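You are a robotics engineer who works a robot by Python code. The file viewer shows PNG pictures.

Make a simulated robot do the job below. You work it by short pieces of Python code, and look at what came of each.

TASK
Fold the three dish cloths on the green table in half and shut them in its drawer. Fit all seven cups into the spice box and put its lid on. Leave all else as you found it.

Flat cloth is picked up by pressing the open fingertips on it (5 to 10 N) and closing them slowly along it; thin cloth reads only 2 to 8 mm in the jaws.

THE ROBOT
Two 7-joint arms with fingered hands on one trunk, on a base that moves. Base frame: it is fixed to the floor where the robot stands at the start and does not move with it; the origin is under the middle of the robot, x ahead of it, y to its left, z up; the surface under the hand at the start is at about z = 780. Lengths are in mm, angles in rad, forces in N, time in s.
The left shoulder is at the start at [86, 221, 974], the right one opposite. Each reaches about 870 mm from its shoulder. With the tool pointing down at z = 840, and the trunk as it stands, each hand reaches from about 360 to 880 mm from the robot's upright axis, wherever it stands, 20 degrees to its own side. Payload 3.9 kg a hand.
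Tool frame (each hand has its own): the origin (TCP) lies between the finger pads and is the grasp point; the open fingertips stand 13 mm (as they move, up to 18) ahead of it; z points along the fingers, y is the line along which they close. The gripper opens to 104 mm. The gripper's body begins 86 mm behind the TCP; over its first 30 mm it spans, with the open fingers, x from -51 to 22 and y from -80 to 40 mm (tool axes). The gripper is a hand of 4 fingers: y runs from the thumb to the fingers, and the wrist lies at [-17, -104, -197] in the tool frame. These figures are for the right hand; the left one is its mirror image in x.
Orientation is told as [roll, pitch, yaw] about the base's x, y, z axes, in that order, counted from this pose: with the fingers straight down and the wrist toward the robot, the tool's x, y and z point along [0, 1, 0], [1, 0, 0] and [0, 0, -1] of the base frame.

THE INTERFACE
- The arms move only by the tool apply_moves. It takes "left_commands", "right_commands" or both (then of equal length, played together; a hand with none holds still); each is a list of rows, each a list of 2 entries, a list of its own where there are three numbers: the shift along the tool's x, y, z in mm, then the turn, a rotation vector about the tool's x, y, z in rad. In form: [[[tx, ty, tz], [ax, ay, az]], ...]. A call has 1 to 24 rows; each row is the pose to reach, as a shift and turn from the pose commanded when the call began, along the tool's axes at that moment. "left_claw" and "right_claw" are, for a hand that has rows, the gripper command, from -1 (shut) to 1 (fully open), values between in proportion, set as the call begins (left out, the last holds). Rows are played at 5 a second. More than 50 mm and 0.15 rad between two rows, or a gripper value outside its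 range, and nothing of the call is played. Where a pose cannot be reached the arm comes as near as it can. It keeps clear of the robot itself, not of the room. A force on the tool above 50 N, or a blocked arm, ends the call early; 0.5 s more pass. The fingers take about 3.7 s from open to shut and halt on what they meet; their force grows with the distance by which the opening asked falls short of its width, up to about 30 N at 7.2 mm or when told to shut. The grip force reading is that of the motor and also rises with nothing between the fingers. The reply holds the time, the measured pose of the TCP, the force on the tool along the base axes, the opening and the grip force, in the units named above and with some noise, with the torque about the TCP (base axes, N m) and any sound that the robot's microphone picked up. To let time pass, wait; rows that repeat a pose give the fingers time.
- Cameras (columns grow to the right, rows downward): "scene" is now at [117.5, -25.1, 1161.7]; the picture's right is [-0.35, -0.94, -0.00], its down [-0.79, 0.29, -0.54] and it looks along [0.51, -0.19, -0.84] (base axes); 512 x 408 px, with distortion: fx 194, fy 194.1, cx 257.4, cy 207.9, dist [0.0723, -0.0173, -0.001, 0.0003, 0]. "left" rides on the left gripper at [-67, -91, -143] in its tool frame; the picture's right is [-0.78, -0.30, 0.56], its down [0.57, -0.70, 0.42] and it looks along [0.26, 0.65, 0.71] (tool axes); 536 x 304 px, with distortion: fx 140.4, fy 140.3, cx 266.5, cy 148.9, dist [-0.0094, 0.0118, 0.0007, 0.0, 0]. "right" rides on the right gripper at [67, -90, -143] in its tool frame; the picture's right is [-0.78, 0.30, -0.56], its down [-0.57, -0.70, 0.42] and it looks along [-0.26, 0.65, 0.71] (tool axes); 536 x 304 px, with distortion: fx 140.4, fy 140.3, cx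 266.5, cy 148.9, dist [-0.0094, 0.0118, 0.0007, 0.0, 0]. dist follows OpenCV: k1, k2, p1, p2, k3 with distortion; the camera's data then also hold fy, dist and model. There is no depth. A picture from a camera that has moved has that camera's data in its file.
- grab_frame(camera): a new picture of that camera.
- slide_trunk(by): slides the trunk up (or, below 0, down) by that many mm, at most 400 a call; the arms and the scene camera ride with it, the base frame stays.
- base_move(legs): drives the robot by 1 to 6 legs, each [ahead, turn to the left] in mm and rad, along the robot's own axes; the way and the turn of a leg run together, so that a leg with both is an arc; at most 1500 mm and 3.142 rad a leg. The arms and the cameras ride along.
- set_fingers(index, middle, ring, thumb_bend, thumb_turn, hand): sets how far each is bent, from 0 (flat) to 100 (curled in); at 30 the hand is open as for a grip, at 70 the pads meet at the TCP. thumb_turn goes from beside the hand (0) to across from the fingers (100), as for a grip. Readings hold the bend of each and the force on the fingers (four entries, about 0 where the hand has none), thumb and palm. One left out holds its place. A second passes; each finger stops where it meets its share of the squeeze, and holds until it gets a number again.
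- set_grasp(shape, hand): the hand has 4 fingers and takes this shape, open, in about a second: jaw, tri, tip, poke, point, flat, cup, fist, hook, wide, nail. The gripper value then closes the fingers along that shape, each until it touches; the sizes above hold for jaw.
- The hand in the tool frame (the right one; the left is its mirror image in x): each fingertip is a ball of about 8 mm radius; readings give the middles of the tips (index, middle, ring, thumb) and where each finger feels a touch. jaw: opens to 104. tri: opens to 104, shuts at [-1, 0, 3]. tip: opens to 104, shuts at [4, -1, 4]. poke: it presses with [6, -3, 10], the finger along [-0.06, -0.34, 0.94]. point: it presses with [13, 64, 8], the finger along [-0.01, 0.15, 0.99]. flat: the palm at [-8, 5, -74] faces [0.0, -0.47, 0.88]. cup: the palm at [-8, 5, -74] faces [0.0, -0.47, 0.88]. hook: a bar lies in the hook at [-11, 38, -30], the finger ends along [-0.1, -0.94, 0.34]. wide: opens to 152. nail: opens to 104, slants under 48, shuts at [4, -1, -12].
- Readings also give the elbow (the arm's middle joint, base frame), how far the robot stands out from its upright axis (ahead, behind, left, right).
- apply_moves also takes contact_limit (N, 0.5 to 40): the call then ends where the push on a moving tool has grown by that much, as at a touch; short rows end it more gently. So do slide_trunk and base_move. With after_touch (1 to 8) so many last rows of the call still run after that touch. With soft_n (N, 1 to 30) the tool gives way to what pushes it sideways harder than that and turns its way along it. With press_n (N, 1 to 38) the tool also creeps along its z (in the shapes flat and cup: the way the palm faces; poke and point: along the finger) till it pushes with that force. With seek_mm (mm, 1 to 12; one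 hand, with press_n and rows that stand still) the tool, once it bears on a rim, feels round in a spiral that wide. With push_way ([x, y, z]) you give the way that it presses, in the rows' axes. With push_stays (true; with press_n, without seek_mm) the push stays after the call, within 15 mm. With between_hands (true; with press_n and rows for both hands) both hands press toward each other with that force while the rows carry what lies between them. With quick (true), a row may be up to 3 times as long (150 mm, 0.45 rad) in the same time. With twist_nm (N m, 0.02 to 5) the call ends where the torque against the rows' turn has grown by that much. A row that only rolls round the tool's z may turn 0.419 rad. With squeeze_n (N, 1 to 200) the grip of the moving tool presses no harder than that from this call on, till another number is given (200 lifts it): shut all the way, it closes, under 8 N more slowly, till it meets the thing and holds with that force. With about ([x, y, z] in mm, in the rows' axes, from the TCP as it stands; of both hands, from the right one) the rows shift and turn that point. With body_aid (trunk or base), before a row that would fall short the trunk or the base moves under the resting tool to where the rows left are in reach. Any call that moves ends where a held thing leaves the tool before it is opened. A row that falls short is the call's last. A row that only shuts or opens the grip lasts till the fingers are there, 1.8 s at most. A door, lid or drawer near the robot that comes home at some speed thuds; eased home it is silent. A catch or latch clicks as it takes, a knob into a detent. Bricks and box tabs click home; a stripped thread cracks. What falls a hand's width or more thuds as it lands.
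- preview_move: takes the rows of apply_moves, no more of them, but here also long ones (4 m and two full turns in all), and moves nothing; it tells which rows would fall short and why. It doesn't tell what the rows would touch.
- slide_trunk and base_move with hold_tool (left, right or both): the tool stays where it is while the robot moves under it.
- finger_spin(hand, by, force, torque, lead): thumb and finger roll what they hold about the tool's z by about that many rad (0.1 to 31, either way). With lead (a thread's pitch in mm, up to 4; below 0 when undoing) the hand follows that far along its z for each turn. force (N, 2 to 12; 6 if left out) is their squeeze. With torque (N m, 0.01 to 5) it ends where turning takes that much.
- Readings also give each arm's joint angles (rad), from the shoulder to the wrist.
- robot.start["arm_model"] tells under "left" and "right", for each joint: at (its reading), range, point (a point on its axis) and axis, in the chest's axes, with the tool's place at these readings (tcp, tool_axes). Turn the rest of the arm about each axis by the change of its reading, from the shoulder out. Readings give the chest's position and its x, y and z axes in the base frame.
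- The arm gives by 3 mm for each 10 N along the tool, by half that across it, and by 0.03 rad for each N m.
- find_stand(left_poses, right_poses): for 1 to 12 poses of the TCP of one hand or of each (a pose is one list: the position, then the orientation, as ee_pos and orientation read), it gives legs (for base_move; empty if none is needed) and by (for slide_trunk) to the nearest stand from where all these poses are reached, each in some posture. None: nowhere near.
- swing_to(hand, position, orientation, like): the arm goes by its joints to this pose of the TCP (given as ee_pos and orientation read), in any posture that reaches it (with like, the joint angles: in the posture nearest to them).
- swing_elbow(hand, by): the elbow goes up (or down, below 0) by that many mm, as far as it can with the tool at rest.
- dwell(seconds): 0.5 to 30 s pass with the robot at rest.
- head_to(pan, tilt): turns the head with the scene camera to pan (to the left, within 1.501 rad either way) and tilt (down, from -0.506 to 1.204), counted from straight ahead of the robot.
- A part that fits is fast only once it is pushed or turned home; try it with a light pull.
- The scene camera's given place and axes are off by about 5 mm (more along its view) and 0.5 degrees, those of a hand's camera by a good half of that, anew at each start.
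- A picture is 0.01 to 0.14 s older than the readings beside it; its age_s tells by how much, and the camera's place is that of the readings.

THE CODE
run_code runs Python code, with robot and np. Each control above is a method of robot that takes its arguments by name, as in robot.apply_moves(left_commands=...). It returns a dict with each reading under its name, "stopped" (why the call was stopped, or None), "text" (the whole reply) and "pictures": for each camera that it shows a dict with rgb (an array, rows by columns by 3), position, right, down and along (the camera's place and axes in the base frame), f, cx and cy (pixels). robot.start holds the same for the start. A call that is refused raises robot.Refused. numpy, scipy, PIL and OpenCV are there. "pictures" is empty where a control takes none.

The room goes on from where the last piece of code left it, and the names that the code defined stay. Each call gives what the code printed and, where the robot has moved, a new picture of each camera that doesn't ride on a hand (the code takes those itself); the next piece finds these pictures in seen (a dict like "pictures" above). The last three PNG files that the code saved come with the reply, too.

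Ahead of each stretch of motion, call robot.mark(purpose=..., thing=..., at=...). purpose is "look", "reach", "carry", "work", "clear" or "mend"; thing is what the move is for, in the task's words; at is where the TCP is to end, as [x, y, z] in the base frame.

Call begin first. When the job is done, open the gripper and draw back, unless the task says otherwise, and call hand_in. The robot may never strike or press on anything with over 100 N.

Request:
begin()

```text
The code runs in /workdir/runs/start0.
clock: 0.0
left_ee_pos: [601.7, 82.0, 895.4]
left_orientation: [0.004, 0.007, 0.004]
left_force: [0.0, 0.0, 0.0]
left_moment: [0.0, 0.0, 0.0]
left_finger_gap: 103.7
left_grip_force: 0.0
left_shape: jaw
left_bend: [30.0, 30.0, 30.0, 30.0, 98.0]
left_finger forces: [0.0, 0.0, 0.0, 0.0, 0.0, 0.1]
left_fingertips: [[-12.1, 58.9, 3.3], [11.4, 59.6, 4.1], [34.9, 60.2, 0.3], [0.1, -59.8, 2.1]]
left_joint angles: [0.92, -0.232, -0.024, 1.733, -0.3, -1.986, 0.22]
left_elbow: [302.1, 117.0, 809.1]
right_ee_pos: [436.2, -355.9, 811.1]
right_orientation: [-0.007, -0.009, 0.0]
right_force: [0.0, 0.0, 0.0]
right_moment: [0.0, 0.0, 0.0]
right_finger_gap: 103.7
right_grip_force: 0.1
right_shape: jaw
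right_bend: [30.0, 30.0, 30.0, 30.0, 98.0]
right_finger forces: [0.1, 0.1, 0.0, 0.1, 0.0, 0.0]
right_fingertips: [[11.5, 58.4, 3.4], [-10.7, 59.9, 4.5], [-34.7, 59.3, -1.1], [-0.3, -59.8, 2.0]]
right_joint angles: [-0.133, 0.901, 0.377, 2.503, 0.913, -1.648, 0.487]
right_elbow: [64.0, -457.0, 793.0]
trunk travel left (down, up): [-418.0, 522.0]
robot x, y, heading: [-1.8, -0.0, 0.002]
stands out: [680.0, 240.0, 300.0, 540.0]
chest position: [0.2, -0.1, 965.7]
chest axes: [[1.0, 0.0, -0.0001], [0.0, 1.0, 0.0001], [0.0001, -0.0001, 1.0]]
head pan, tilt: [-0.354, 0.998]
at 0 s; pictures: scene
```

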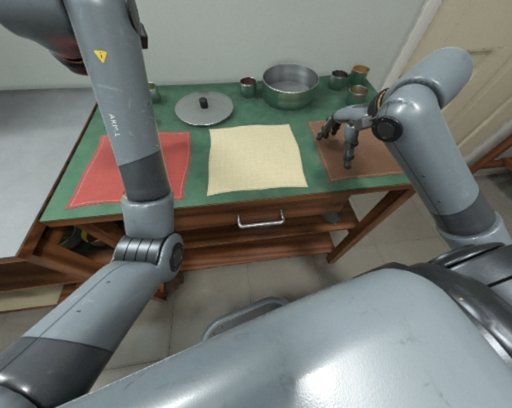

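```python
import numpy as np, cv2, json
from PIL import Image
print(robot.start.keys())
def sv(p,name,s=2):
    im=Image.fromarray(p['rgb']); im=im.resize((im.width*s,im.height*s),Image.BICUBIC); im.save(name)
P={}
for c in ['scene','left','right']:
    r=robot.grab_frame(camera=c); P[c]=r['pictures'][c]
    print(c,{k:(v if k!='rgb' else v.shape) for k,v in P[c].items()})
sv(P['scene'],'s.png',3); sv(P['left'],'l.png',2); sv(P['right'],'r.png',2)
print(robot.start['arm_model'])
```

```text
dict_keys(['stopped', 'text', 'clock', 'left_ee_pos', 'left_orientation', 'left_force', 'left_moment', 'left_finger_gap', 'left_grip_force', 'left_shape', 'left_bend', 'left_finger forces', 'left_fingertips', 'left_joint angles', 'left_elbow', 'right_ee_pos', 'right_orientation', 'right_force', 'right_moment', 'right_finger_gap', 'right_grip_force', 'right_shape', 'right_bend', 'right_finger forces', 'right_fingertips', 'right_joint angles', 'right_elbow', 'trunk travel left (down, up)', 'robot x, y, heading', 'stands out', 'chest position', 'chest axes', 'head pan, tilt', 'pictures', 'arm_model'])
scene {'position': array([ 117.5,  -25.1, 1161.7]), 'right': array([-3.477e-01, -9.376e-01, -1.000e-04]), 'down': array([-0.7878,  0.2922, -0.5423]), 'along': array([ 0.5085, -0.1885, -0.8402]), 'f': 194.0, 'cx': 257.4, 'cy': 207.9, 'fy': 194.1, 'dist': array([ 0.0723, -0.0173, -0.001 ,  0.0003,  0.    ]), 'model': 'radial', 'age_s': 0.051, 'rgb': (408, 512, 3)}
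left {'position': array([ 512.2,   15.1, 1038.5]), 'right': array([-0.2961, -0.7764, -0.5564]), 'down': array([-0.7068,  0.57  , -0.4192]), 'along': array([ 0.6426,  0.2691, -0.7174]), 'f': 140.4, 'cx': 266.5, 'cy': 148.9, 'fy': 140.3, 'dist': array([-0.0094,  0.0118,  0.0007,  0.    ,  0.    ]), 'model': 'radial', 'age_s': 0.043, 'rgb': (304, 536, 3)}
right {'position': array([ 343.6, -288.5,  953.4]), 'right': array([ 0.2922, -0.7709,  0.5659]), 'down': array([-0.6968, -0.5769, -0.426 ]), 'along': array([ 0.655 , -0.2698, -0.7058]), 'f': 140.4, 'cx': 266.5, 'cy': 148.9, 'fy': 140.3, 'dist': array([-0.0094,  0.0118,  0.0007,  0.    ,  0.    ]), 'model': 'radial', 'age_s': 0.035, 'rgb': (304, 536, 3)}
{'left': {'at': [0.91979, -0.23265, -0.02443, 1.73329, -0.29985, -1.98584, 0.21904], 'range': [[-1.15192, 2.96706], [-0.40143, 2.56563], [-2.56563, 2.56563], [0.03491, 2.51327], [-2.86234, 2.86234], [-2.00713, 2.00713], [-3.00197, 3.00197]], 'point': [[69.9, 153.7, 0.1], [86.2, 220.8, 7.8], [145.7, 192.1, -48.5], [302.1, 117.4, -157.1], [377.2, 84.6, -79.2], [498.3, 98.3, 127.3], [531.1, 98.5, 83.1]], 'axis': [[0.0, -0.9554, -0.2954], [0.6059, -0.235, 0.76], [-0.6853, 0.331, 0.6487], [-0.4187, -0.9079, 0.021], [-0.4771, 0.2002, -0.8557], [-0.1717, -0.9762, -0.1327], [-0.5963, -0.0043, 0.8028]], 'slides': [False, False, False, False, False, False, False], 'tcp': [601.5, 82.4, -70.0], 'tool_axes': [[-0.0029, 1.0, 0.0032], [1.0, 0.0029, -0.0069], [-0.0069, 0.0032, -1.0]]}, 'right': {'at': [-0.13212, 0.90059, 0.37682, 2.50367, 0.91193, -1.64829, 0.48695], 'range': [[-1.15192, 2.96706], [-0.40143, 2.56563], [-2.56563, 2.56563], [0.03491, 2.51327], [-2.86234, 2.86234], [-2.00713, 2.00713], [-3.00197, 3.00197]], 'point': [[69.9, -153.4, 0.1], [67.2, -222.9, 0.3], [57.7, -290.7, -53.0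], [64.0, -456.8, -172.3], [156.0, -425.8, -114.3], [330.0, -371.1, 41.4], [363.5, -371.4, -2.3]], 'axis': [[0.0, -0.9553, 0.2956], [-0.9913, 0.0389, 0.1257], [-0.1086, -0.7816, -0.6142], [-0.2956, -0.5645, 0.7707], [0.6525, 0.47, 0.5945], [0.3708, -0.8821, 0.2904], [0.6084, -0.0055, -0.7936]], 'slides': [False, False, False, False, False, False, False], 'tcp': [436.1, -355.7, -154.4], 'tool_axes': [[0.0007, 1.0, -0.0065], [1.0, -0.0006, 0.0083], [0.0083, -0.0065, -0.9999]]}}
at 0 s; pictures: s.png, l.png, r.png
```

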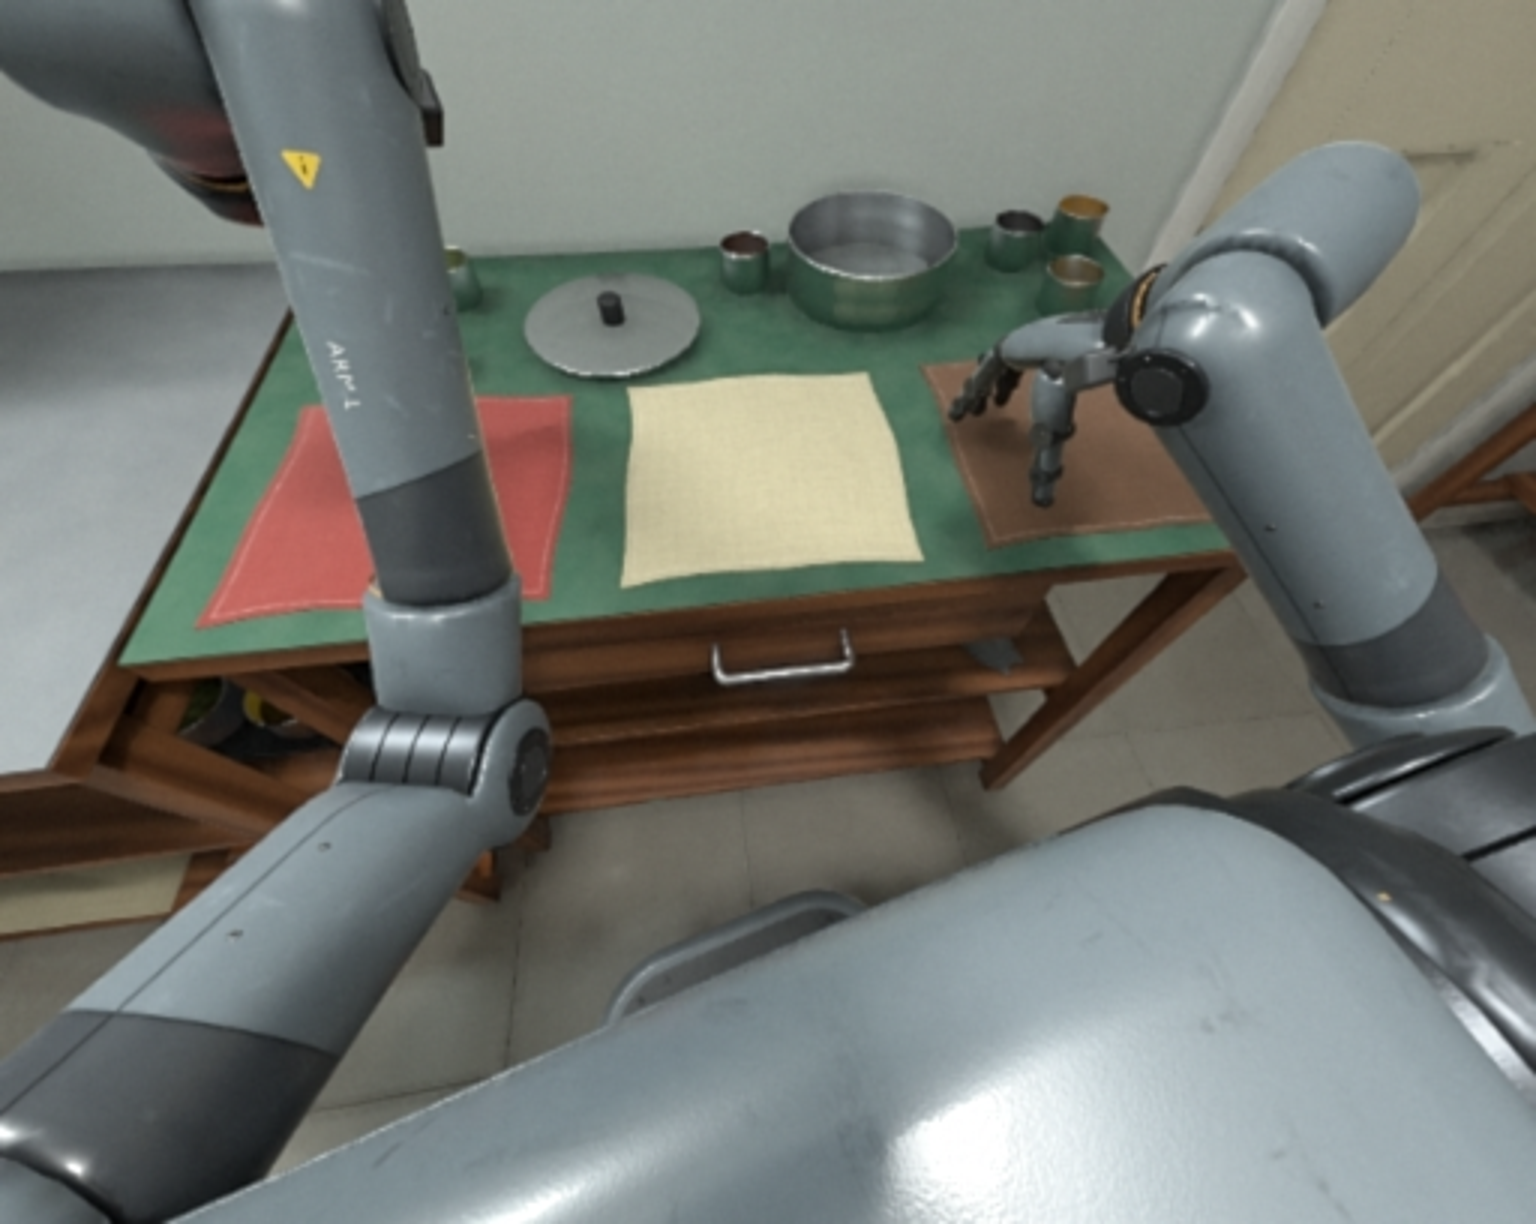

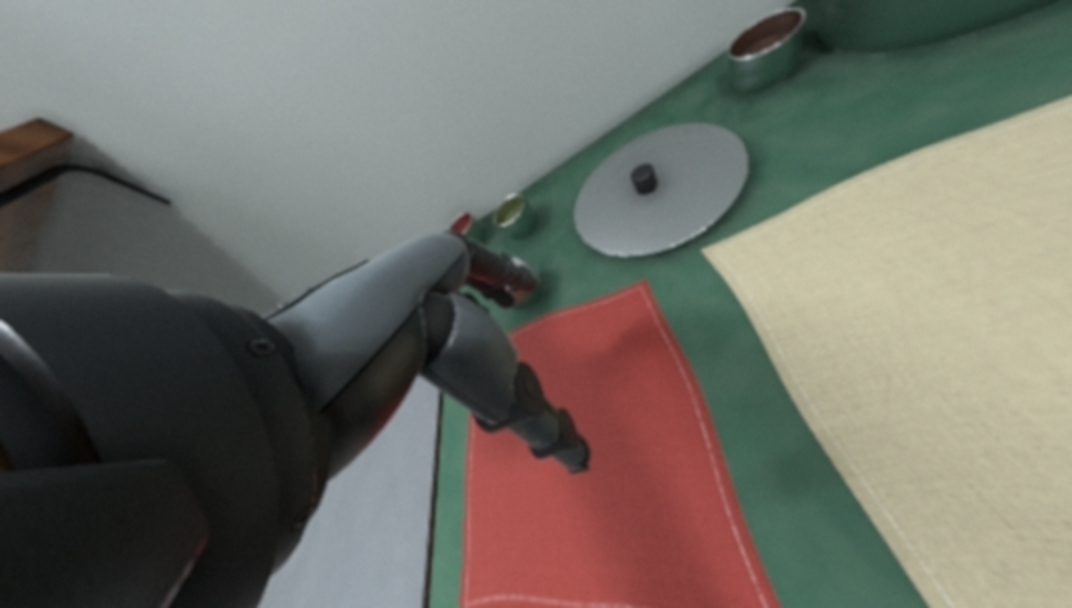

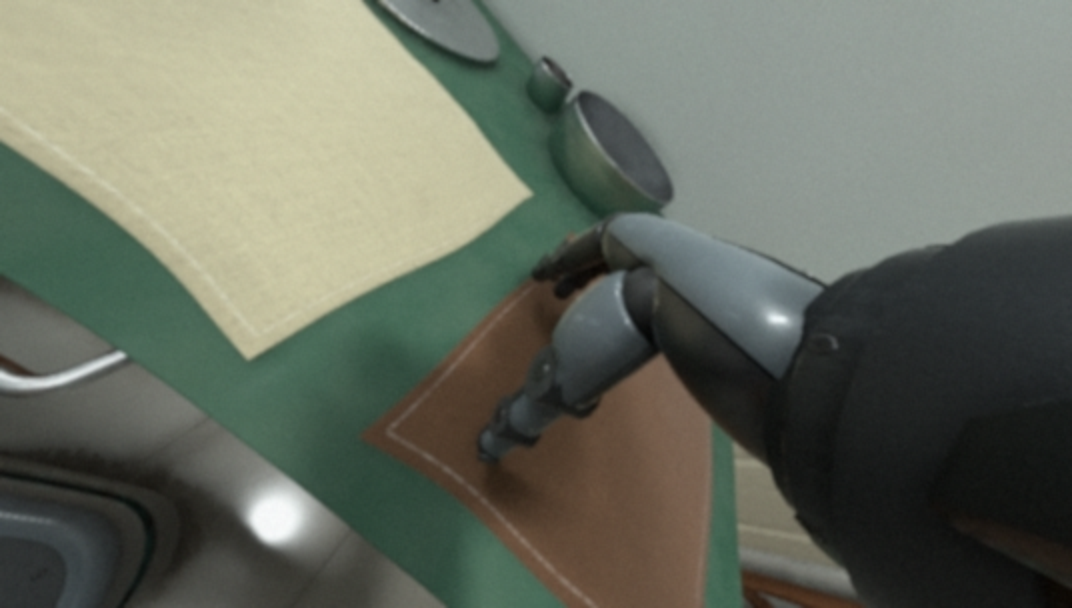

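```python
from scipy.spatial.transform import Rotation as Rot
from PIL import ImageDraw
def K(p): return np.array([[p['f'],0,p['cx']],[0,p.get('fy',p['f']),p['cy']],[0,0,1.]])
def Rc(p):
    R=np.array([p['right'],p['down'],p['along']],float)
    u,s,vt=np.linalg.svd(R); return u@vt
def proj(p,X):
    X=np.asarray(X,float).reshape(-1,3)
    C=(X-p['position'])@Rc(p).T
    z=np.where(C[:,2]>1,C[:,2],np.nan)
    x=C[:,0]/z;y=C[:,1]/z
    k1,k2,p1,p2,k3=p['dist']; r2=x*x+y*y
    r2=np.where(r2<(4.0 if p['f']>150 else 5.5),r2,np.nan)
    rad=1+k1*r2+k2*r2**2+k3*r2**3
    xd=x*rad+2*p1*x*y+p2*(r2+2*x*x); yd=y*rad+p1*(r2+2*y*y)+2*p2*x*y
    return np.stack([xd*p['f']+p['cx'],yd*p['fy']+p['cy']],1)
def ray(p,uv):
    uv=np.asarray(uv,float).reshape(-1,1,2)
    n=cv2.undistortPointsIter(uv,K(p),np.array(p['dist']),None,None,(cv2.TERM_CRITERIA_COUNT|cv2.TERM_CRITERIA_EPS,100,1e-9)).reshape(-1,2)
    d=np.c_[n,np.ones(len(n))]@Rc(p)
    return d/np.linalg.norm(d,axis=1,keepdims=True)
def bp(p,uv,z=780,s=1):
    uv=(np.asarray(uv,float)+0.5)/s-0.5
    d=ray(p,uv); t=(z-p['position'][2])/d[:,2]
    return p['position']+d*t[:,None]
def tri(obs):
    A=np.zeros((3,3));b=np.zeros(3);L=[]
    for p,uv,s in obs:
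        d=ray(p,(np.asarray(uv,float)+0.5)/s-0.5)[0]; M=np.eye(3)-np.outer(d,d); A+=M;b+=M@p['position'];L.append((M,p['position']))
    X=np.linalg.solve(A,b); return X,[round(float(np.linalg.norm(M@(X-c))),1) for M,c in L]
def ortho(p,name=None,z=780,xr=(200,1000),yr=(-800,500),s=1.0,grid=100):
    xs=np.arange(xr[1],xr[0],-1/s); ys=np.arange(yr[1],yr[0],-1/s)
    Xg,Yg=np.meshgrid(xs,ys,indexing='ij')
    uv=proj(p,np.c_[Xg.ravel(),Yg.ravel(),np.full(Xg.size,z)])
    uv=np.nan_to_num(uv,nan=-10).astype(np.float32)
    im=cv2.remap(p['rgb'],uv[:,0].reshape(Xg.shape),uv[:,1].reshape(Xg.shape),cv2.INTER_CUBIC)
    I=Image.fromarray(im); d=ImageDraw.Draw(I,'RGBA')
    if grid:
        for x in range(int(np.ceil(xr[0]/grid))*grid,int(xr[1])+1,grid):
            v=(xr[1]-x)*s; d.line([(0,v),(I.width,v)],fill=(0,255,255,70)); d.text((2,v+1),str(x),fill=(255,255,0,255))
        for y in range(int(np.ceil(yr[0]/grid))*grid,int(yr[1])+1,grid):
            u=(yr[1]-y)*s; d.line([(u,0),(u,I.height)],fill=(0,255,255,70)); d.text((u+2,2),str(y),fill=(255,255,0,255))
    if name: I.save(name)
    return I
np.set_printoptions(precision=1,suppress=True,linewidth=150)
ortho(P['scene'],'o1.png',xr=(100,1000),yr=(-900,500))
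ortho(P['left'],'o2.png',xr=(100,1000),yr=(-900,500))
ortho(P['right'],'o3.png',xr=(100,1000),yr=(-900,500))
S=P['scene']
print('table',bp(S,[(120,665),(1230,550),(1100,232),(470,258)],780,3))
print('red',bp(S,[(196,626),(548,598),(572,397),(301,408)],780,3))
print('yel',bp(S,[(621,587),(924,560),(868,373),(628,388)],780,3))
print('brown',bp(S,[(988,547),(920,366)],780,3))
print(tri([(S,(924,560),3),(P['right'],(248,359),2)]),tri([(S,(868,373),3),(P['right'],(533,193),2)]),tri([(S,(628,388),3),(P['left'],(701,249),2)]),tri([(S,(572,397),3),(P['left'],(646,281),2)]))
print('handle',tri([(S,(851,664),3),(P['right'],(20,385),2)]))
print('knob',tri([(S,(609,299),3),(P['left'],(642,172),2)]))
print('cup',tri([(S,(744,242),3),(P['left'],(767,33),2),(P['right'],(556,72),2)]))
print('box',tri([(S,(872,233),3),(P['right'],(625,147),2)]))
```

```text
table [[ 476.9  334.4  780. ]
 [ 286.5 -485.9  780. ]
 [ 763.5 -711.   780. ]
 [ 982.6   53.1  780. ]]
red [[496.  291.5 780. ]
 [434.5  48.6 780. ]
 [678.4 -14.4 780. ]
 [742.2 232.4 780. ]]
yel [[ 425.4   -7.7  780. ]
 [ 364.9 -251.2  780. ]
 [ 611.  -315.2  780. ]
 [ 674.2  -71.   780. ]]
brown [[ 358.5 -307.7  780. ]
 [ 601.8 -371.7  780. ]]
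(array([ 364.5, -244.6,  788.4]), [4.9, 4.9]) (array([ 587.1, -301.2,  803.5]), [4.2, 4.2]) (array([669.7, -67. , 781. ]), [4.1, 4.1]) (array([671. , -10.5, 784. ]), [4.1, 4.1])
handle (array([ 333.2, -173.6,  711.3]), [5.9, 5.9])
knob (array([775. , -78.2, 811.7]), [5.1, 5.1])
cup (array([ 803.9, -238.5,  830.8]), [6.4, 9.4, 5.4])
box (array([ 722.6, -359.3,  856.2]), [0.5, 0.5])
at 0 s; pictures: o1.png, o2.png, o3.png
```

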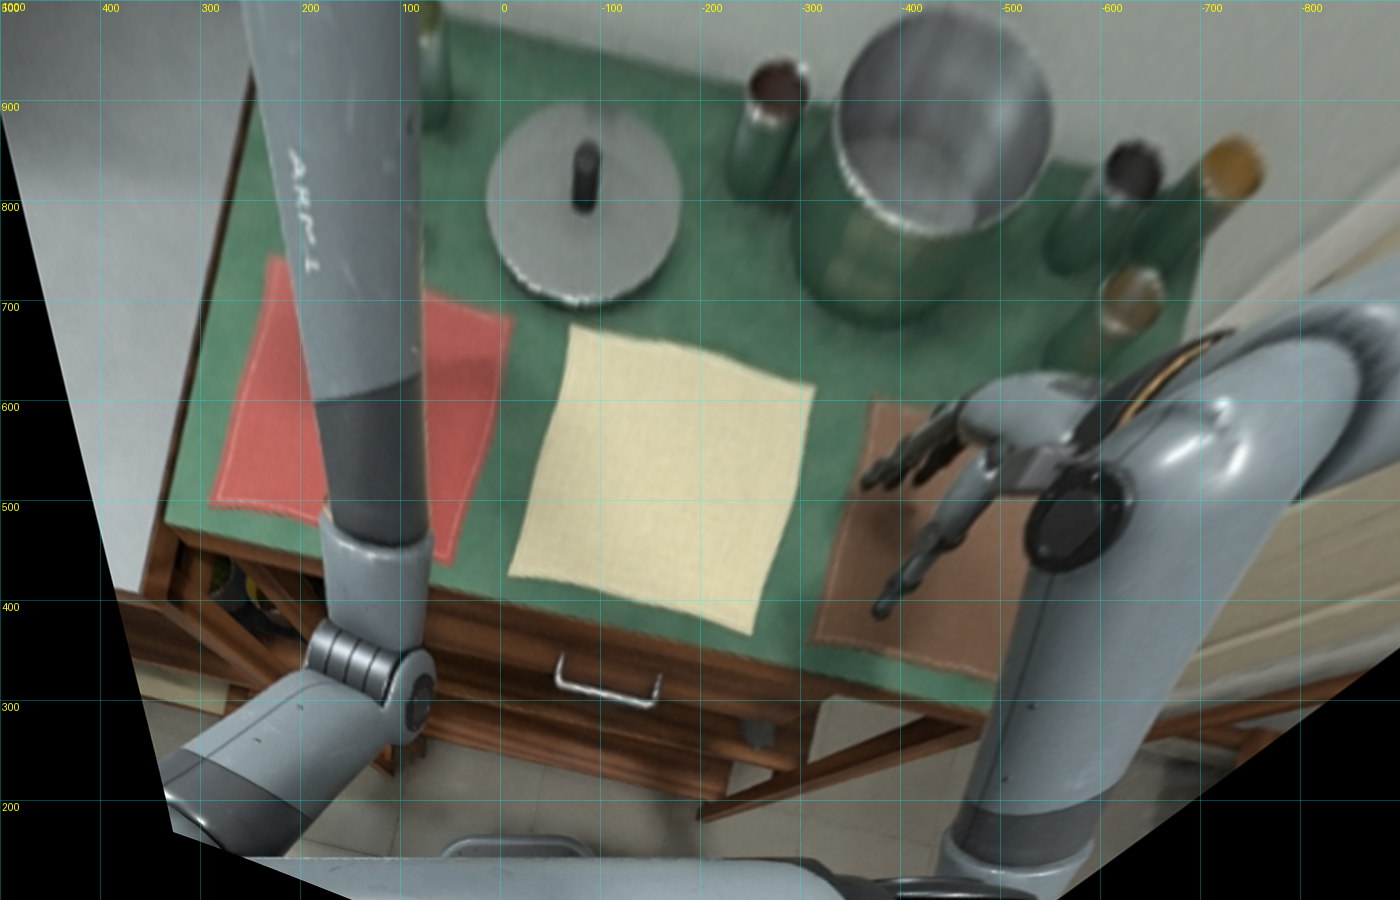

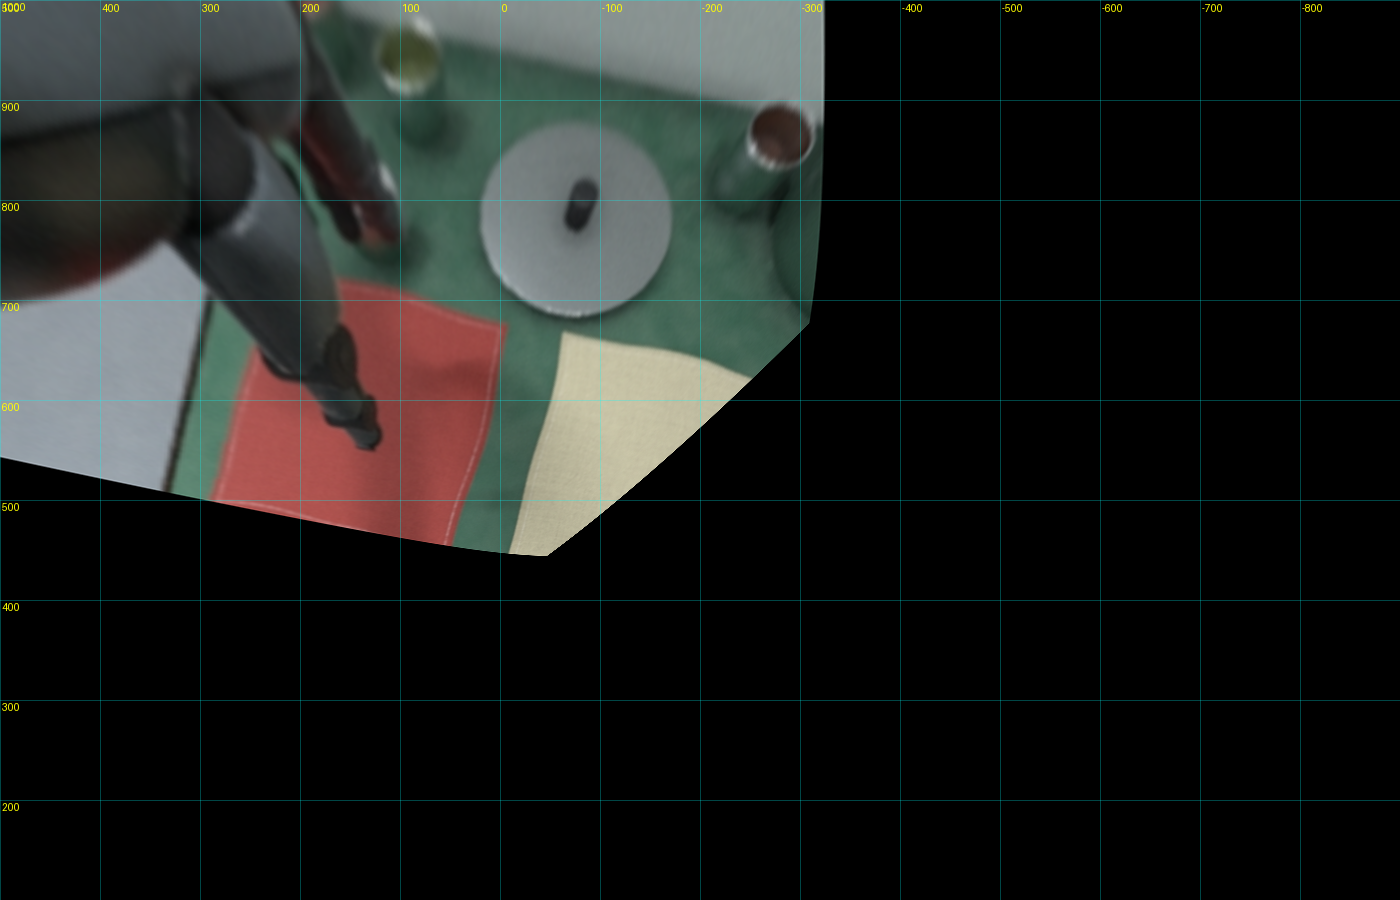

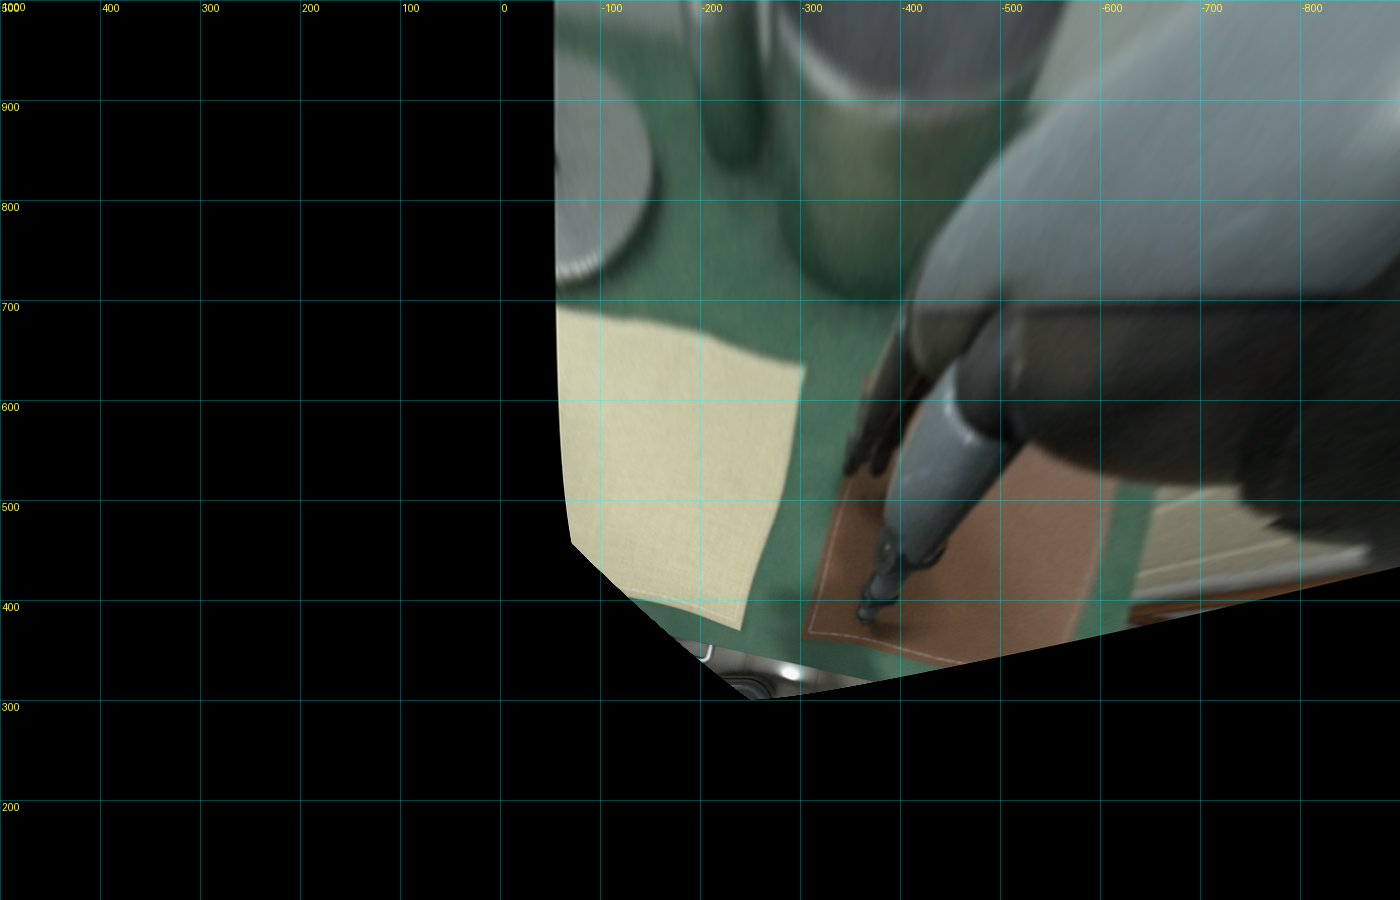

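```python
def shot(c,n=6):
    ps=[robot.grab_frame(camera=c)['pictures'][c] for i in range(n)]
    p=dict(ps[-1]); p['rgb']=np.clip(np.mean([q['rgb'].astype(float) for q in ps],0)+.5,0,255).astype(np.uint8); return p
def crop(p,box,s,name=None,pts=None,gam=1.0,tick=10):
    x0,y0,x1,y1=box
    a=p['rgb'][y0:y1,x0:x1]
    if gam!=1: a=(255*(a/255.)**gam).astype(np.uint8)
    I=Image.fromarray(cv2.resize(a,None,fx=s,fy=s,interpolation=cv2.INTER_CUBIC)); d=ImageDraw.Draw(I,'RGBA')
    for x in range((x0//tick+1)*tick,x1,tick):
        u=(x-x0+.5)*s; d.line([(u,0),(u,6)],fill=(255,255,0,255)); d.text((u-8,7),str(x),fill=(255,255,0,255))
    for y in range((y0//tick+1)*tick,y1,tick):
        v=(y-y0+.5)*s; d.line([(0,v),(6,v)],fill=(255,255,0,255)); d.text((8,v-5),str(y),fill=(255,255,0,255))
    if pts is not None:
        for q in proj(p,pts):
            if np.isnan(q).any(): continue
            u,v=(q[0]-x0+.5)*s,(q[1]-y0+.5)*s; d.ellipse([u-2,v-2,u+2,v+2],fill=(255,0,255,255))
    if name: I.save(name)
    return I
R0=np.array([[0,1,0],[1,0,0],[0,0,-1.]]).T
def Rt(o): return Rot.from_euler('xyz',o).as_matrix()@R0
def tips(r,h): return np.array(r[h+'_ee_pos'])+np.array(r[h+'_fingertips'])@Rt(r[h+'_orientation']).T
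S0=shot('scene');L0=shot('left');Q0=shot('right')
st=robot.start
crop(S0,(160,170,420,290),6,'a.png',gam=0.7)
crop(S0,(230,50,400,180),8,'b.png',pts=tips(st,'right'))
crop(Q0,(0,100,300,304),5,'c.png',pts=tips(st,'right'),gam=0.7)
print(st['text'][:300])
```

```text
clock: 0.0
left_ee_pos: [601.7, 82.0, 895.4]
left_orientation: [0.004, 0.007, 0.004]
left_force: [0.0, 0.0, 0.0]
left_moment: [0.0, 0.0, 0.0]
left_finger_gap: 103.7
left_grip_force: 0.0
left_shape: jaw
left_bend: [30.0, 30.0, 30.0, 30.0, 98.0]
left_finger forces: [0.0, 0.0, 0.0, 0.0, 0.0, 0.1]
left_
at 0 s; pictures: a.png, b.png, c.png
```

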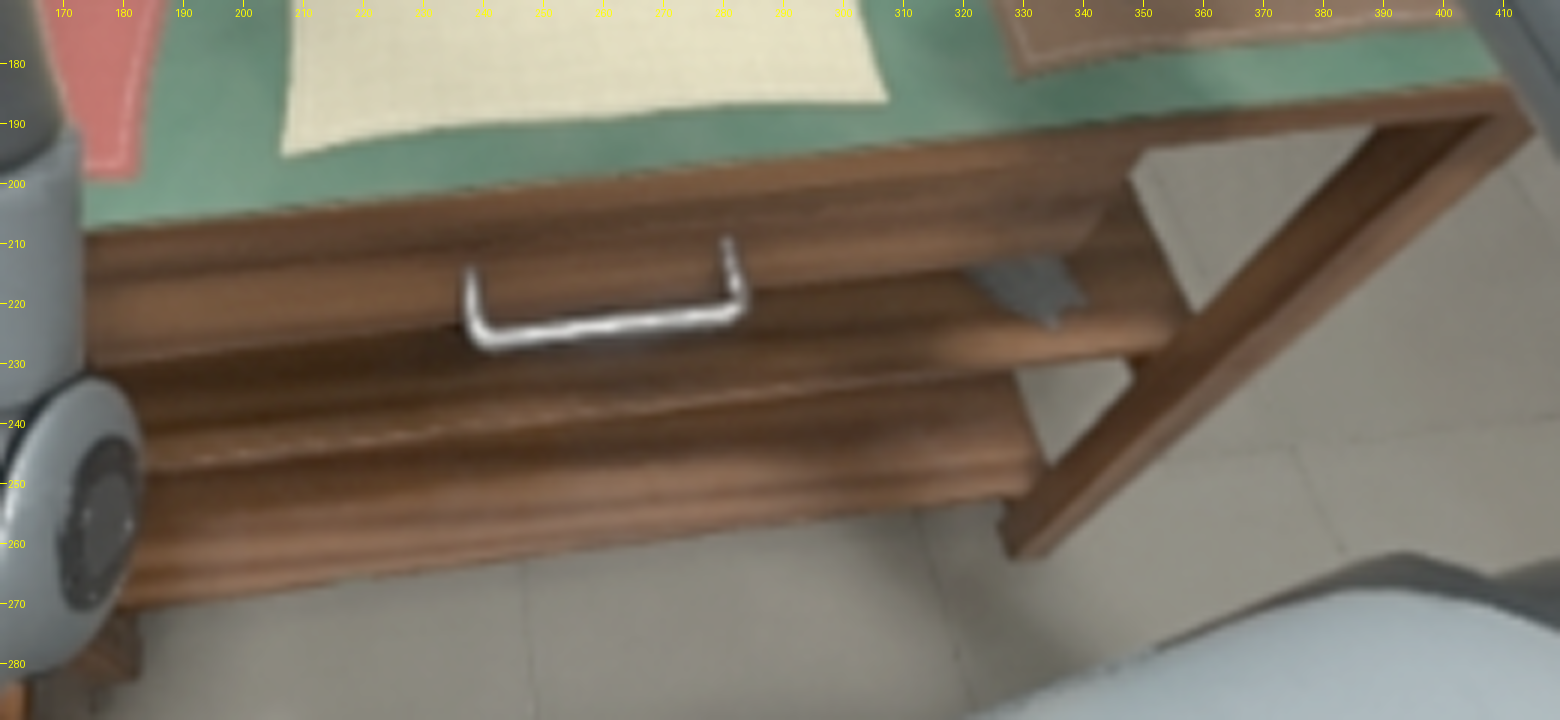

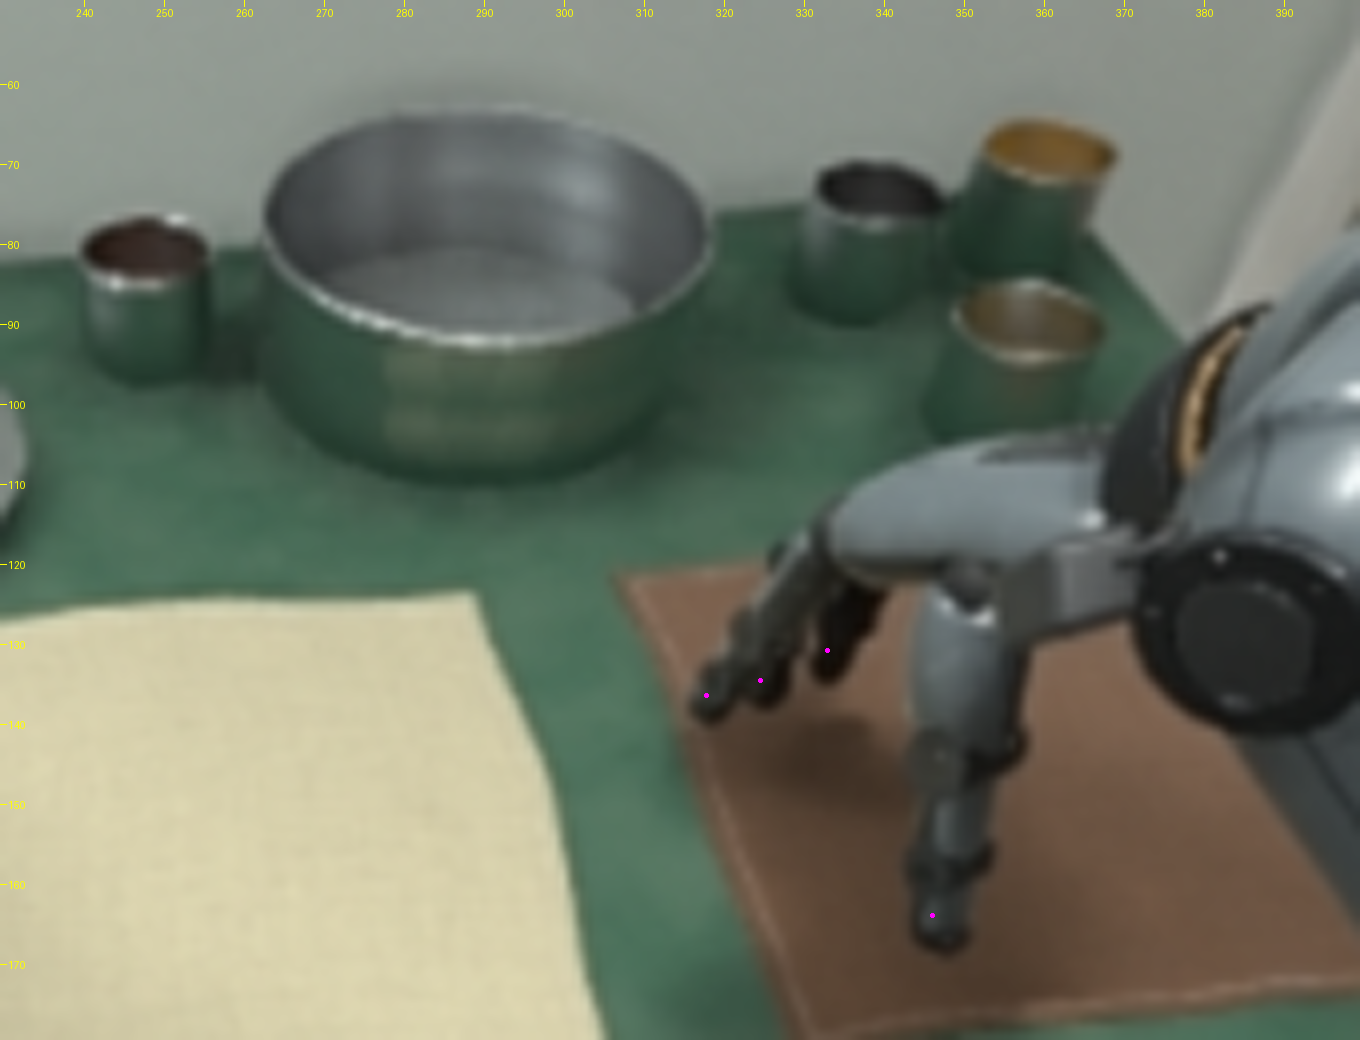

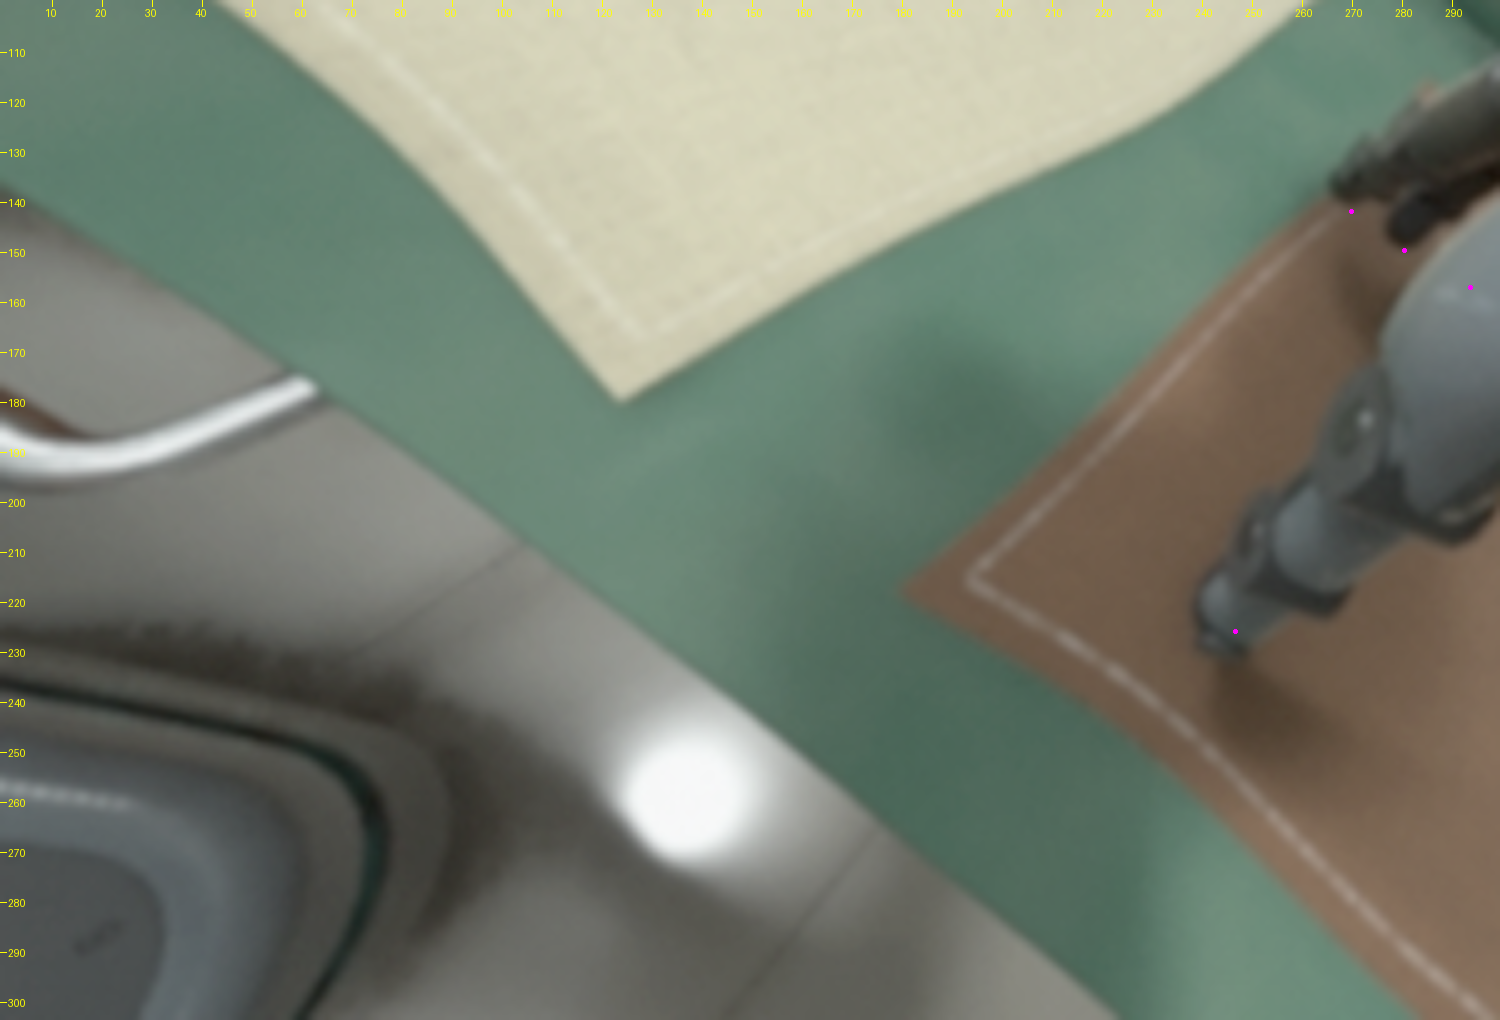

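```python
e=bp(S0,[(175,207.5),(250,200.5),(330,191),(405,182.5)],780); print(e)
TH=np.arctan(np.polyfit(e[:,1],e[:,0],1)[0])*-1; print('TH',TH)
def Rz(a): return Rot.from_euler('z',a).as_matrix()
TH=-0.232
RT=Rz(TH)
def toT(X): return np.asarray(X,float)@RT
def frT(X): return np.asarray(X,float)@RT.T
print(toT(e))
def bpx(p,uv,xp):
    d=toT(ray(p,uv)); c=toT(p['position']); t=(xp-c[0])/d[:,0]; return c+d*t[:,None]
for xp in (389,400):
    print(xp,bpx(S0,[(237.7,214),(280.7,209),(350,194),(338,211),(175,230),(175,214),(250,206.5)],xp))
X,res=tri([(S0,(282,220.5),1),(Q0,(14,192),1)]);print(toT(X),res)
for z in (690,700,710): print(z,toT(bp(S0,[(241,226),(260,223.7),(281,221.3),(237.7,214),(280.7,209)],z)),toT(bp(Q0,[(14,192),(60,177)],z)))
print('base',toT(bp(Q0,[(0,236),(60,250),(76,268),(60,300)],100)),bp(Q0,[(0,236),(60,250),(76,268),(60,300)],100))
print('red',toT(bp(S,[(196,626),(548,598),(572,397),(301,408)],780,3)))
print('yel',toT(bp(S,[(621,587),(924,560),(868,373),(628,388)],780,3)))
print('brown',toT(bp(S,[(988,547),(920,366)],780,3)))
# arm model
AM=robot.start['arm_model']
def fk(h,q):
    m=AM[h]; R=np.eye(3); t=np.zeros(3); pts=[];axs=[]
    for i in range(7):
        a=np.array(m['axis'][i]);a=a/np.linalg.norm(a);p=np.array(m['point'][i])
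        pts.append(R@p+t);axs.append(R@a)
        Ri=Rot.from_rotvec(a*(q[i]-m['at'][i])).as_matrix()
        t=R@(p-Ri@p)+t; R=R@Ri
    return R@np.array(m['tcp'])+t, R@np.array(m['tool_axes']).T, np.array(pts),np.array(axs)
for h in AM:
    p=np.array(AM[h]['point']); print(h,np.linalg.norm(np.diff(p,axis=0),axis=1),np.linalg.norm(p[3]-p[1]),np.linalg.norm(p[5]-p[3]))
```

```text
[[ 415.8   67.9  780. ]
 [ 374.5 -101.4  780. ]
 [ 332.7 -294.8  780. ]
 [ 291.6 -477.   780. ]]
TH -0.22277867001372573
[[ 389.1  161.7  780. ]
 [ 387.8  -12.6  780. ]
 [ 391.6 -210.4  780. ]
 [ 393.5 -397.2  780. ]]
389 [[ 389.    21.8  722.2]
 [ 389.   -93.3  724.6]
 [ 389.  -266.8  761.6]
 [ 389.  -265.   680.7]
 [ 389.   198.6  673. ]
 [ 389.   171.1  752.9]
 [ 389.   -11.8  752. ]]
400 [[ 400.    22.6  704.2]
 [ 400.   -97.2  706.7]
 [ 400.  -277.8  745.3]
 [ 400.  -276.   661. ]
 [ 400.   206.6  653. ]
 [ 400.   178.   736.2]
 [ 400.   -12.4  735.3]]
[366.2 -90.8 708.4] [4.2, 4.2]
690 [[ 369.5   16.8  690. ]
 [ 370.1  -35.5  690. ]
 [ 370.5  -94.1  690. ]
 [ 408.7   23.2  690. ]
 [ 410.3 -100.9  690. ]] [[366.6 -78.9 690. ]
 [390.2 -82.4 690. ]]
700 [[364.2  16.5 700. ]
 [364.8 -34.7 700. ]
 [365.2 -92.1 700. ]
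 [402.6  22.7 700. ]
 [404.1 -98.7 700. ]] [[367.9 -83.6 700. ]
 [390.6 -86.9 700. ]]
710 [[358.9  16.2 710. ]
 [359.5 -33.9 710. ]
 [359.9 -90.  710. ]
 [396.5  22.3 710. ]
 [398.  -96.5 710. ]] [[369.2 -88.3 710. ]
 [391.  -91.4 710. ]]
base [[ 220.9   91.9  100. ]
 [ 247.2  -34.4  100. ]
 [ 236.9 -111.   100. ]
 [ 186.  -156.4  100. ]] [[ 236.1   38.7  100. ]
 [ 232.7  -90.3  100. ]
 [ 205.  -162.5  100. ]
 [ 145.  -195.   100. ]]
red [[415.7 397.7 780. ]
 [411.7 147.2 780. ]
 [663.5 142.  780. ]
 [668.8 396.8 780. ]]
yel [[ 415.8   90.3  780. ]
 [ 412.9 -160.5  780. ]
 [ 667.1 -166.3  780. ]
 [ 672.4   85.9  780. ]]
brown [[ 419.7 -217.1  780. ]
 [ 671.1 -223.3  780. ]]
left [ 69.5  86.8 204.5 113.1 239.8  55. ] 290.6826104189929 346.0384516206255
right [ 69.6  86.8 204.6 113.1 239.8  55.1] 290.70639827840046 351.8070209646192
at 0 s; pictures: none, as the robot has not moved
```

```python
from scipy.spatial.transform import Slerp
from scipy.interpolate import PchipInterpolator, CubicSpline
TH=-0.225; RT=Rz(TH)
LAST=robot.grab_frame(camera='scene')
print([k for k in LAST.keys()])
LAST=robot.start
def pose(h,r=None):
    r=r or LAST
    return np.array(r[h+'_ee_pos'],float),Rt(r[h+'_orientation'])
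def ori(R): return Rot.from_matrix(R@R0.T).as_euler('xyz')
def RTT(roll=0,pitch=0,yaw=0):
    # orientation in the table frame; pitch<0: fingers point ahead
    return RT@Rt([roll,pitch,yaw])
def row(p0,R0_,p,R): return [[float(v) for v in R0_.T@(p-p0)],[float(v) for v in Rot.from_matrix(R0_.T@R).as_rotvec()]]
print(RTT(0,-1.0,0))
def prev(**kw):
    a={}
    for h,w in kw.items():
        p0,r0=pose(h); a[h+'_commands']=[row(p0,r0,np.array(p,float),R) for p,R in w]
    return robot.preview_move(**a)
r=prev(right=[((400,-100,900),Rt([0,0,0])),((350,0,710),Rt([0,0,0]))]+[((x,0,710),Rt([0,0,0])) for x in range(330,60,-20)])
print(r['text'])
r=prev(right=[((400,-250,850),Rt([0,0,1.0])),((350,0,710),Rt([0,0,1.5]))]+[((x,0,710),Rt([0,0,1.5])) for x in range(330,0,-20)])
print(r['text']); print(r.keys())
```

```text
['stopped', 'text', 'taken', 'pictures']
[[ 0.2  0.5  0.8]
 [ 1.  -0.1 -0.2]
 [ 0.   0.8 -0.5]]
right hand would fall short: row 1, 2, 3, 4, 5, 6, 7, 8, 9, 10, 11, 12, 13, 14, 15, 16 (row 1: joint 4, 6 at its end (1 is at the shoulder); short by 252.0 mm and 0.017 rad; no clear posture reaches the last pose from here; it does with the base -100.0 mm ahead and 0.0 to the left and the trunk moved by 300.0; with body_aid the robot looks for a place from which the rows are in reach)
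right fingertips at the last pose, as now bent (base frame): [[129.0, 12.0, 708.0], [130.0, -11.0, 707.0], [129.0, -35.0, 711.0], [10.0, 0.0, 710.0]]
right hand would fall short: row 2, 3, 4, 5, 6, 7, 8, 9, 10, 11, 12, 13, 14, 15, 16, 17, 18, 19 (row 2: joint 1, 4 at its end (1 is at the shoulder); short by 158.0 mm and 0.262 rad; no clear posture reaches the last pose from here; it does with the base -100.0 mm ahead and 0.0 to the left and the trunk moved by 300.0; with body_aid the robot looks for a place from which the rows are in reach)
right fingertips at the last pose, as now bent (base frame): [[2.0, 60.0, 708.0], [25.0, 60.0, 707.0], [49.0, 57.0, 711.0], [6.0, -59.0, 710.0]]
dict_keys(['stopped', 'text', 'right hand would fall short', 'right fingertips at the last pose, as now bent (base frame)', 'pictures'])
at 0 s; pictures: scene
```

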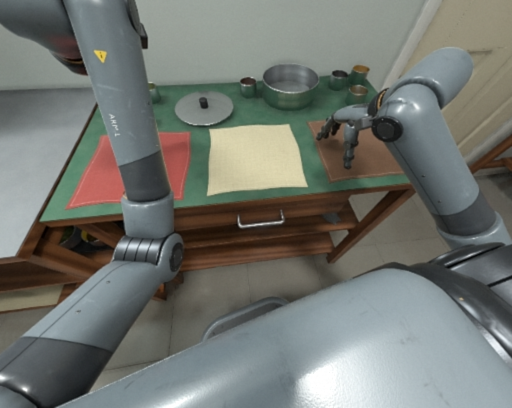

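```python
def show(r,hs=('left','right')):
    global LAST
    if 'left_ee_pos' in r: LAST=r
    print('t',r.get('clock'),'stopped:',r['stopped'],'| base',r.get('robot x, y, heading'),'chest z',r['chest position'][2])
    for h in hs:
        p,R=pose(h,r); o=ori(RT.T@R)
        print(' ',h,'T',toT(p),'o',[round(float(v),3) for v in o],'F',toT(r[h+'_force']),'gap',r[h+'_finger_gap'],'g',r[h+'_grip_force'],'ff',r[h+'_finger forces'],'elbT',toT(r[h+'_elbow']),'q',r[h+'_joint angles'])
    ex={k:v for k,v in r.items() if not(k.startswith('left_') or k.startswith('right_')) and k not in('stopped','text','pictures','clock','robot x, y, heading','chest position','chest axes','head pan, tilt','stands out','trunk travel left (down, up)')}
    if ex: print('  ',ex)
    return r
HANDLE=np.array([362,-37,710.])
robot.mark(purpose='reach',thing='drawer handle',at=frT(HANDLE).tolist())
r=show(robot.slide_trunk(by=160))
for pit in (-0.8,-1.05):
  for y in (-20,-60):
    w=[((520,-250,900),Rt([0,pit/2,0])),((540,y-40,780),Rt([0,pit,0]))]+[((x,y,710),Rt([0,pit,0])) for x in range(590,190,-20)]
    print(pit,y,prev(right=w)['text'][:420])
```

```text
t 2.5 stopped: None | base [-1.8, -0.0, 0.002] chest z 1125.6
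  left T [ 569.   213.6 1055.1] o [0.004, 0.007, 0.229] F [-0.1  0.1 -0.1] gap 103.7 g 0.0 ff [0.0, 0.1, 0.1, 0.1, 0.1, 0.0] elbT [268.2 182.4 968. ] q [0.92, -0.232, -0.026, 1.733, -0.298, -1.986, 0.222]
  right T [ 504.6 -250.   969.9] o [-0.005, -0.007, 0.225] F [-0.4 -0.3  0.5] gap 103.7 g 0.1 ff [0.0, 0.0, 0.0, 0.0, 0.0, 0.0] elbT [ 163.4 -431.6  952.8] q [-0.136, 0.901, 0.379, 2.505, 0.913, -1.646, 0.487]
-0.8 -20 right hand would fall short: row 22 (row 22: the arm would meet the robot's body; short by 7.0 mm and 0.0 rad; another posture of the arm reaches the last pose; with body_aid the robot looks for a place from which the rows are in reach)
right fingertips at the last pose, as now bent (base frame): [[254.0, -8.0, 751.0], [255.0, -31.0, 751.0], [252.0, -55.0, 754.0], [170.0, -20.0, 667.0]]
-0.8 -60 every row is in reach
right fingertips at the last pose, as now bent (base frame): [[254.0, -48.0, 751.0], [255.0, -71.0, 751.0], [252.0, -95.0, 754.0], [170.0, -60.0, 667.0]]
-1.05 -20 every row is in reach
right fingertips at the last pose, as now bent (base frame): [[243.0, -8.0, 760.0], [244.0, -31.0, 761.0], [240.0, -55.0, 763.0], [182.0, -20.0, 658.0]]
-1.05 -60 right hand would fall short: row 2 (row 2: the arm would meet the robot's body; short by 77.0 mm and 0.209 rad; another posture of the arm reaches the last pose; with body_aid the robot looks for a place from which the rows are in reach)
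right fingertips at the last pose, as now bent (base frame): [[243.0, -48.0, 760.0], [244.0, -71.0, 761.0], [240.0, -95.0, 763.0], [182.0, -60.0, 658.0]]
at 3 s; pictures: scene
```

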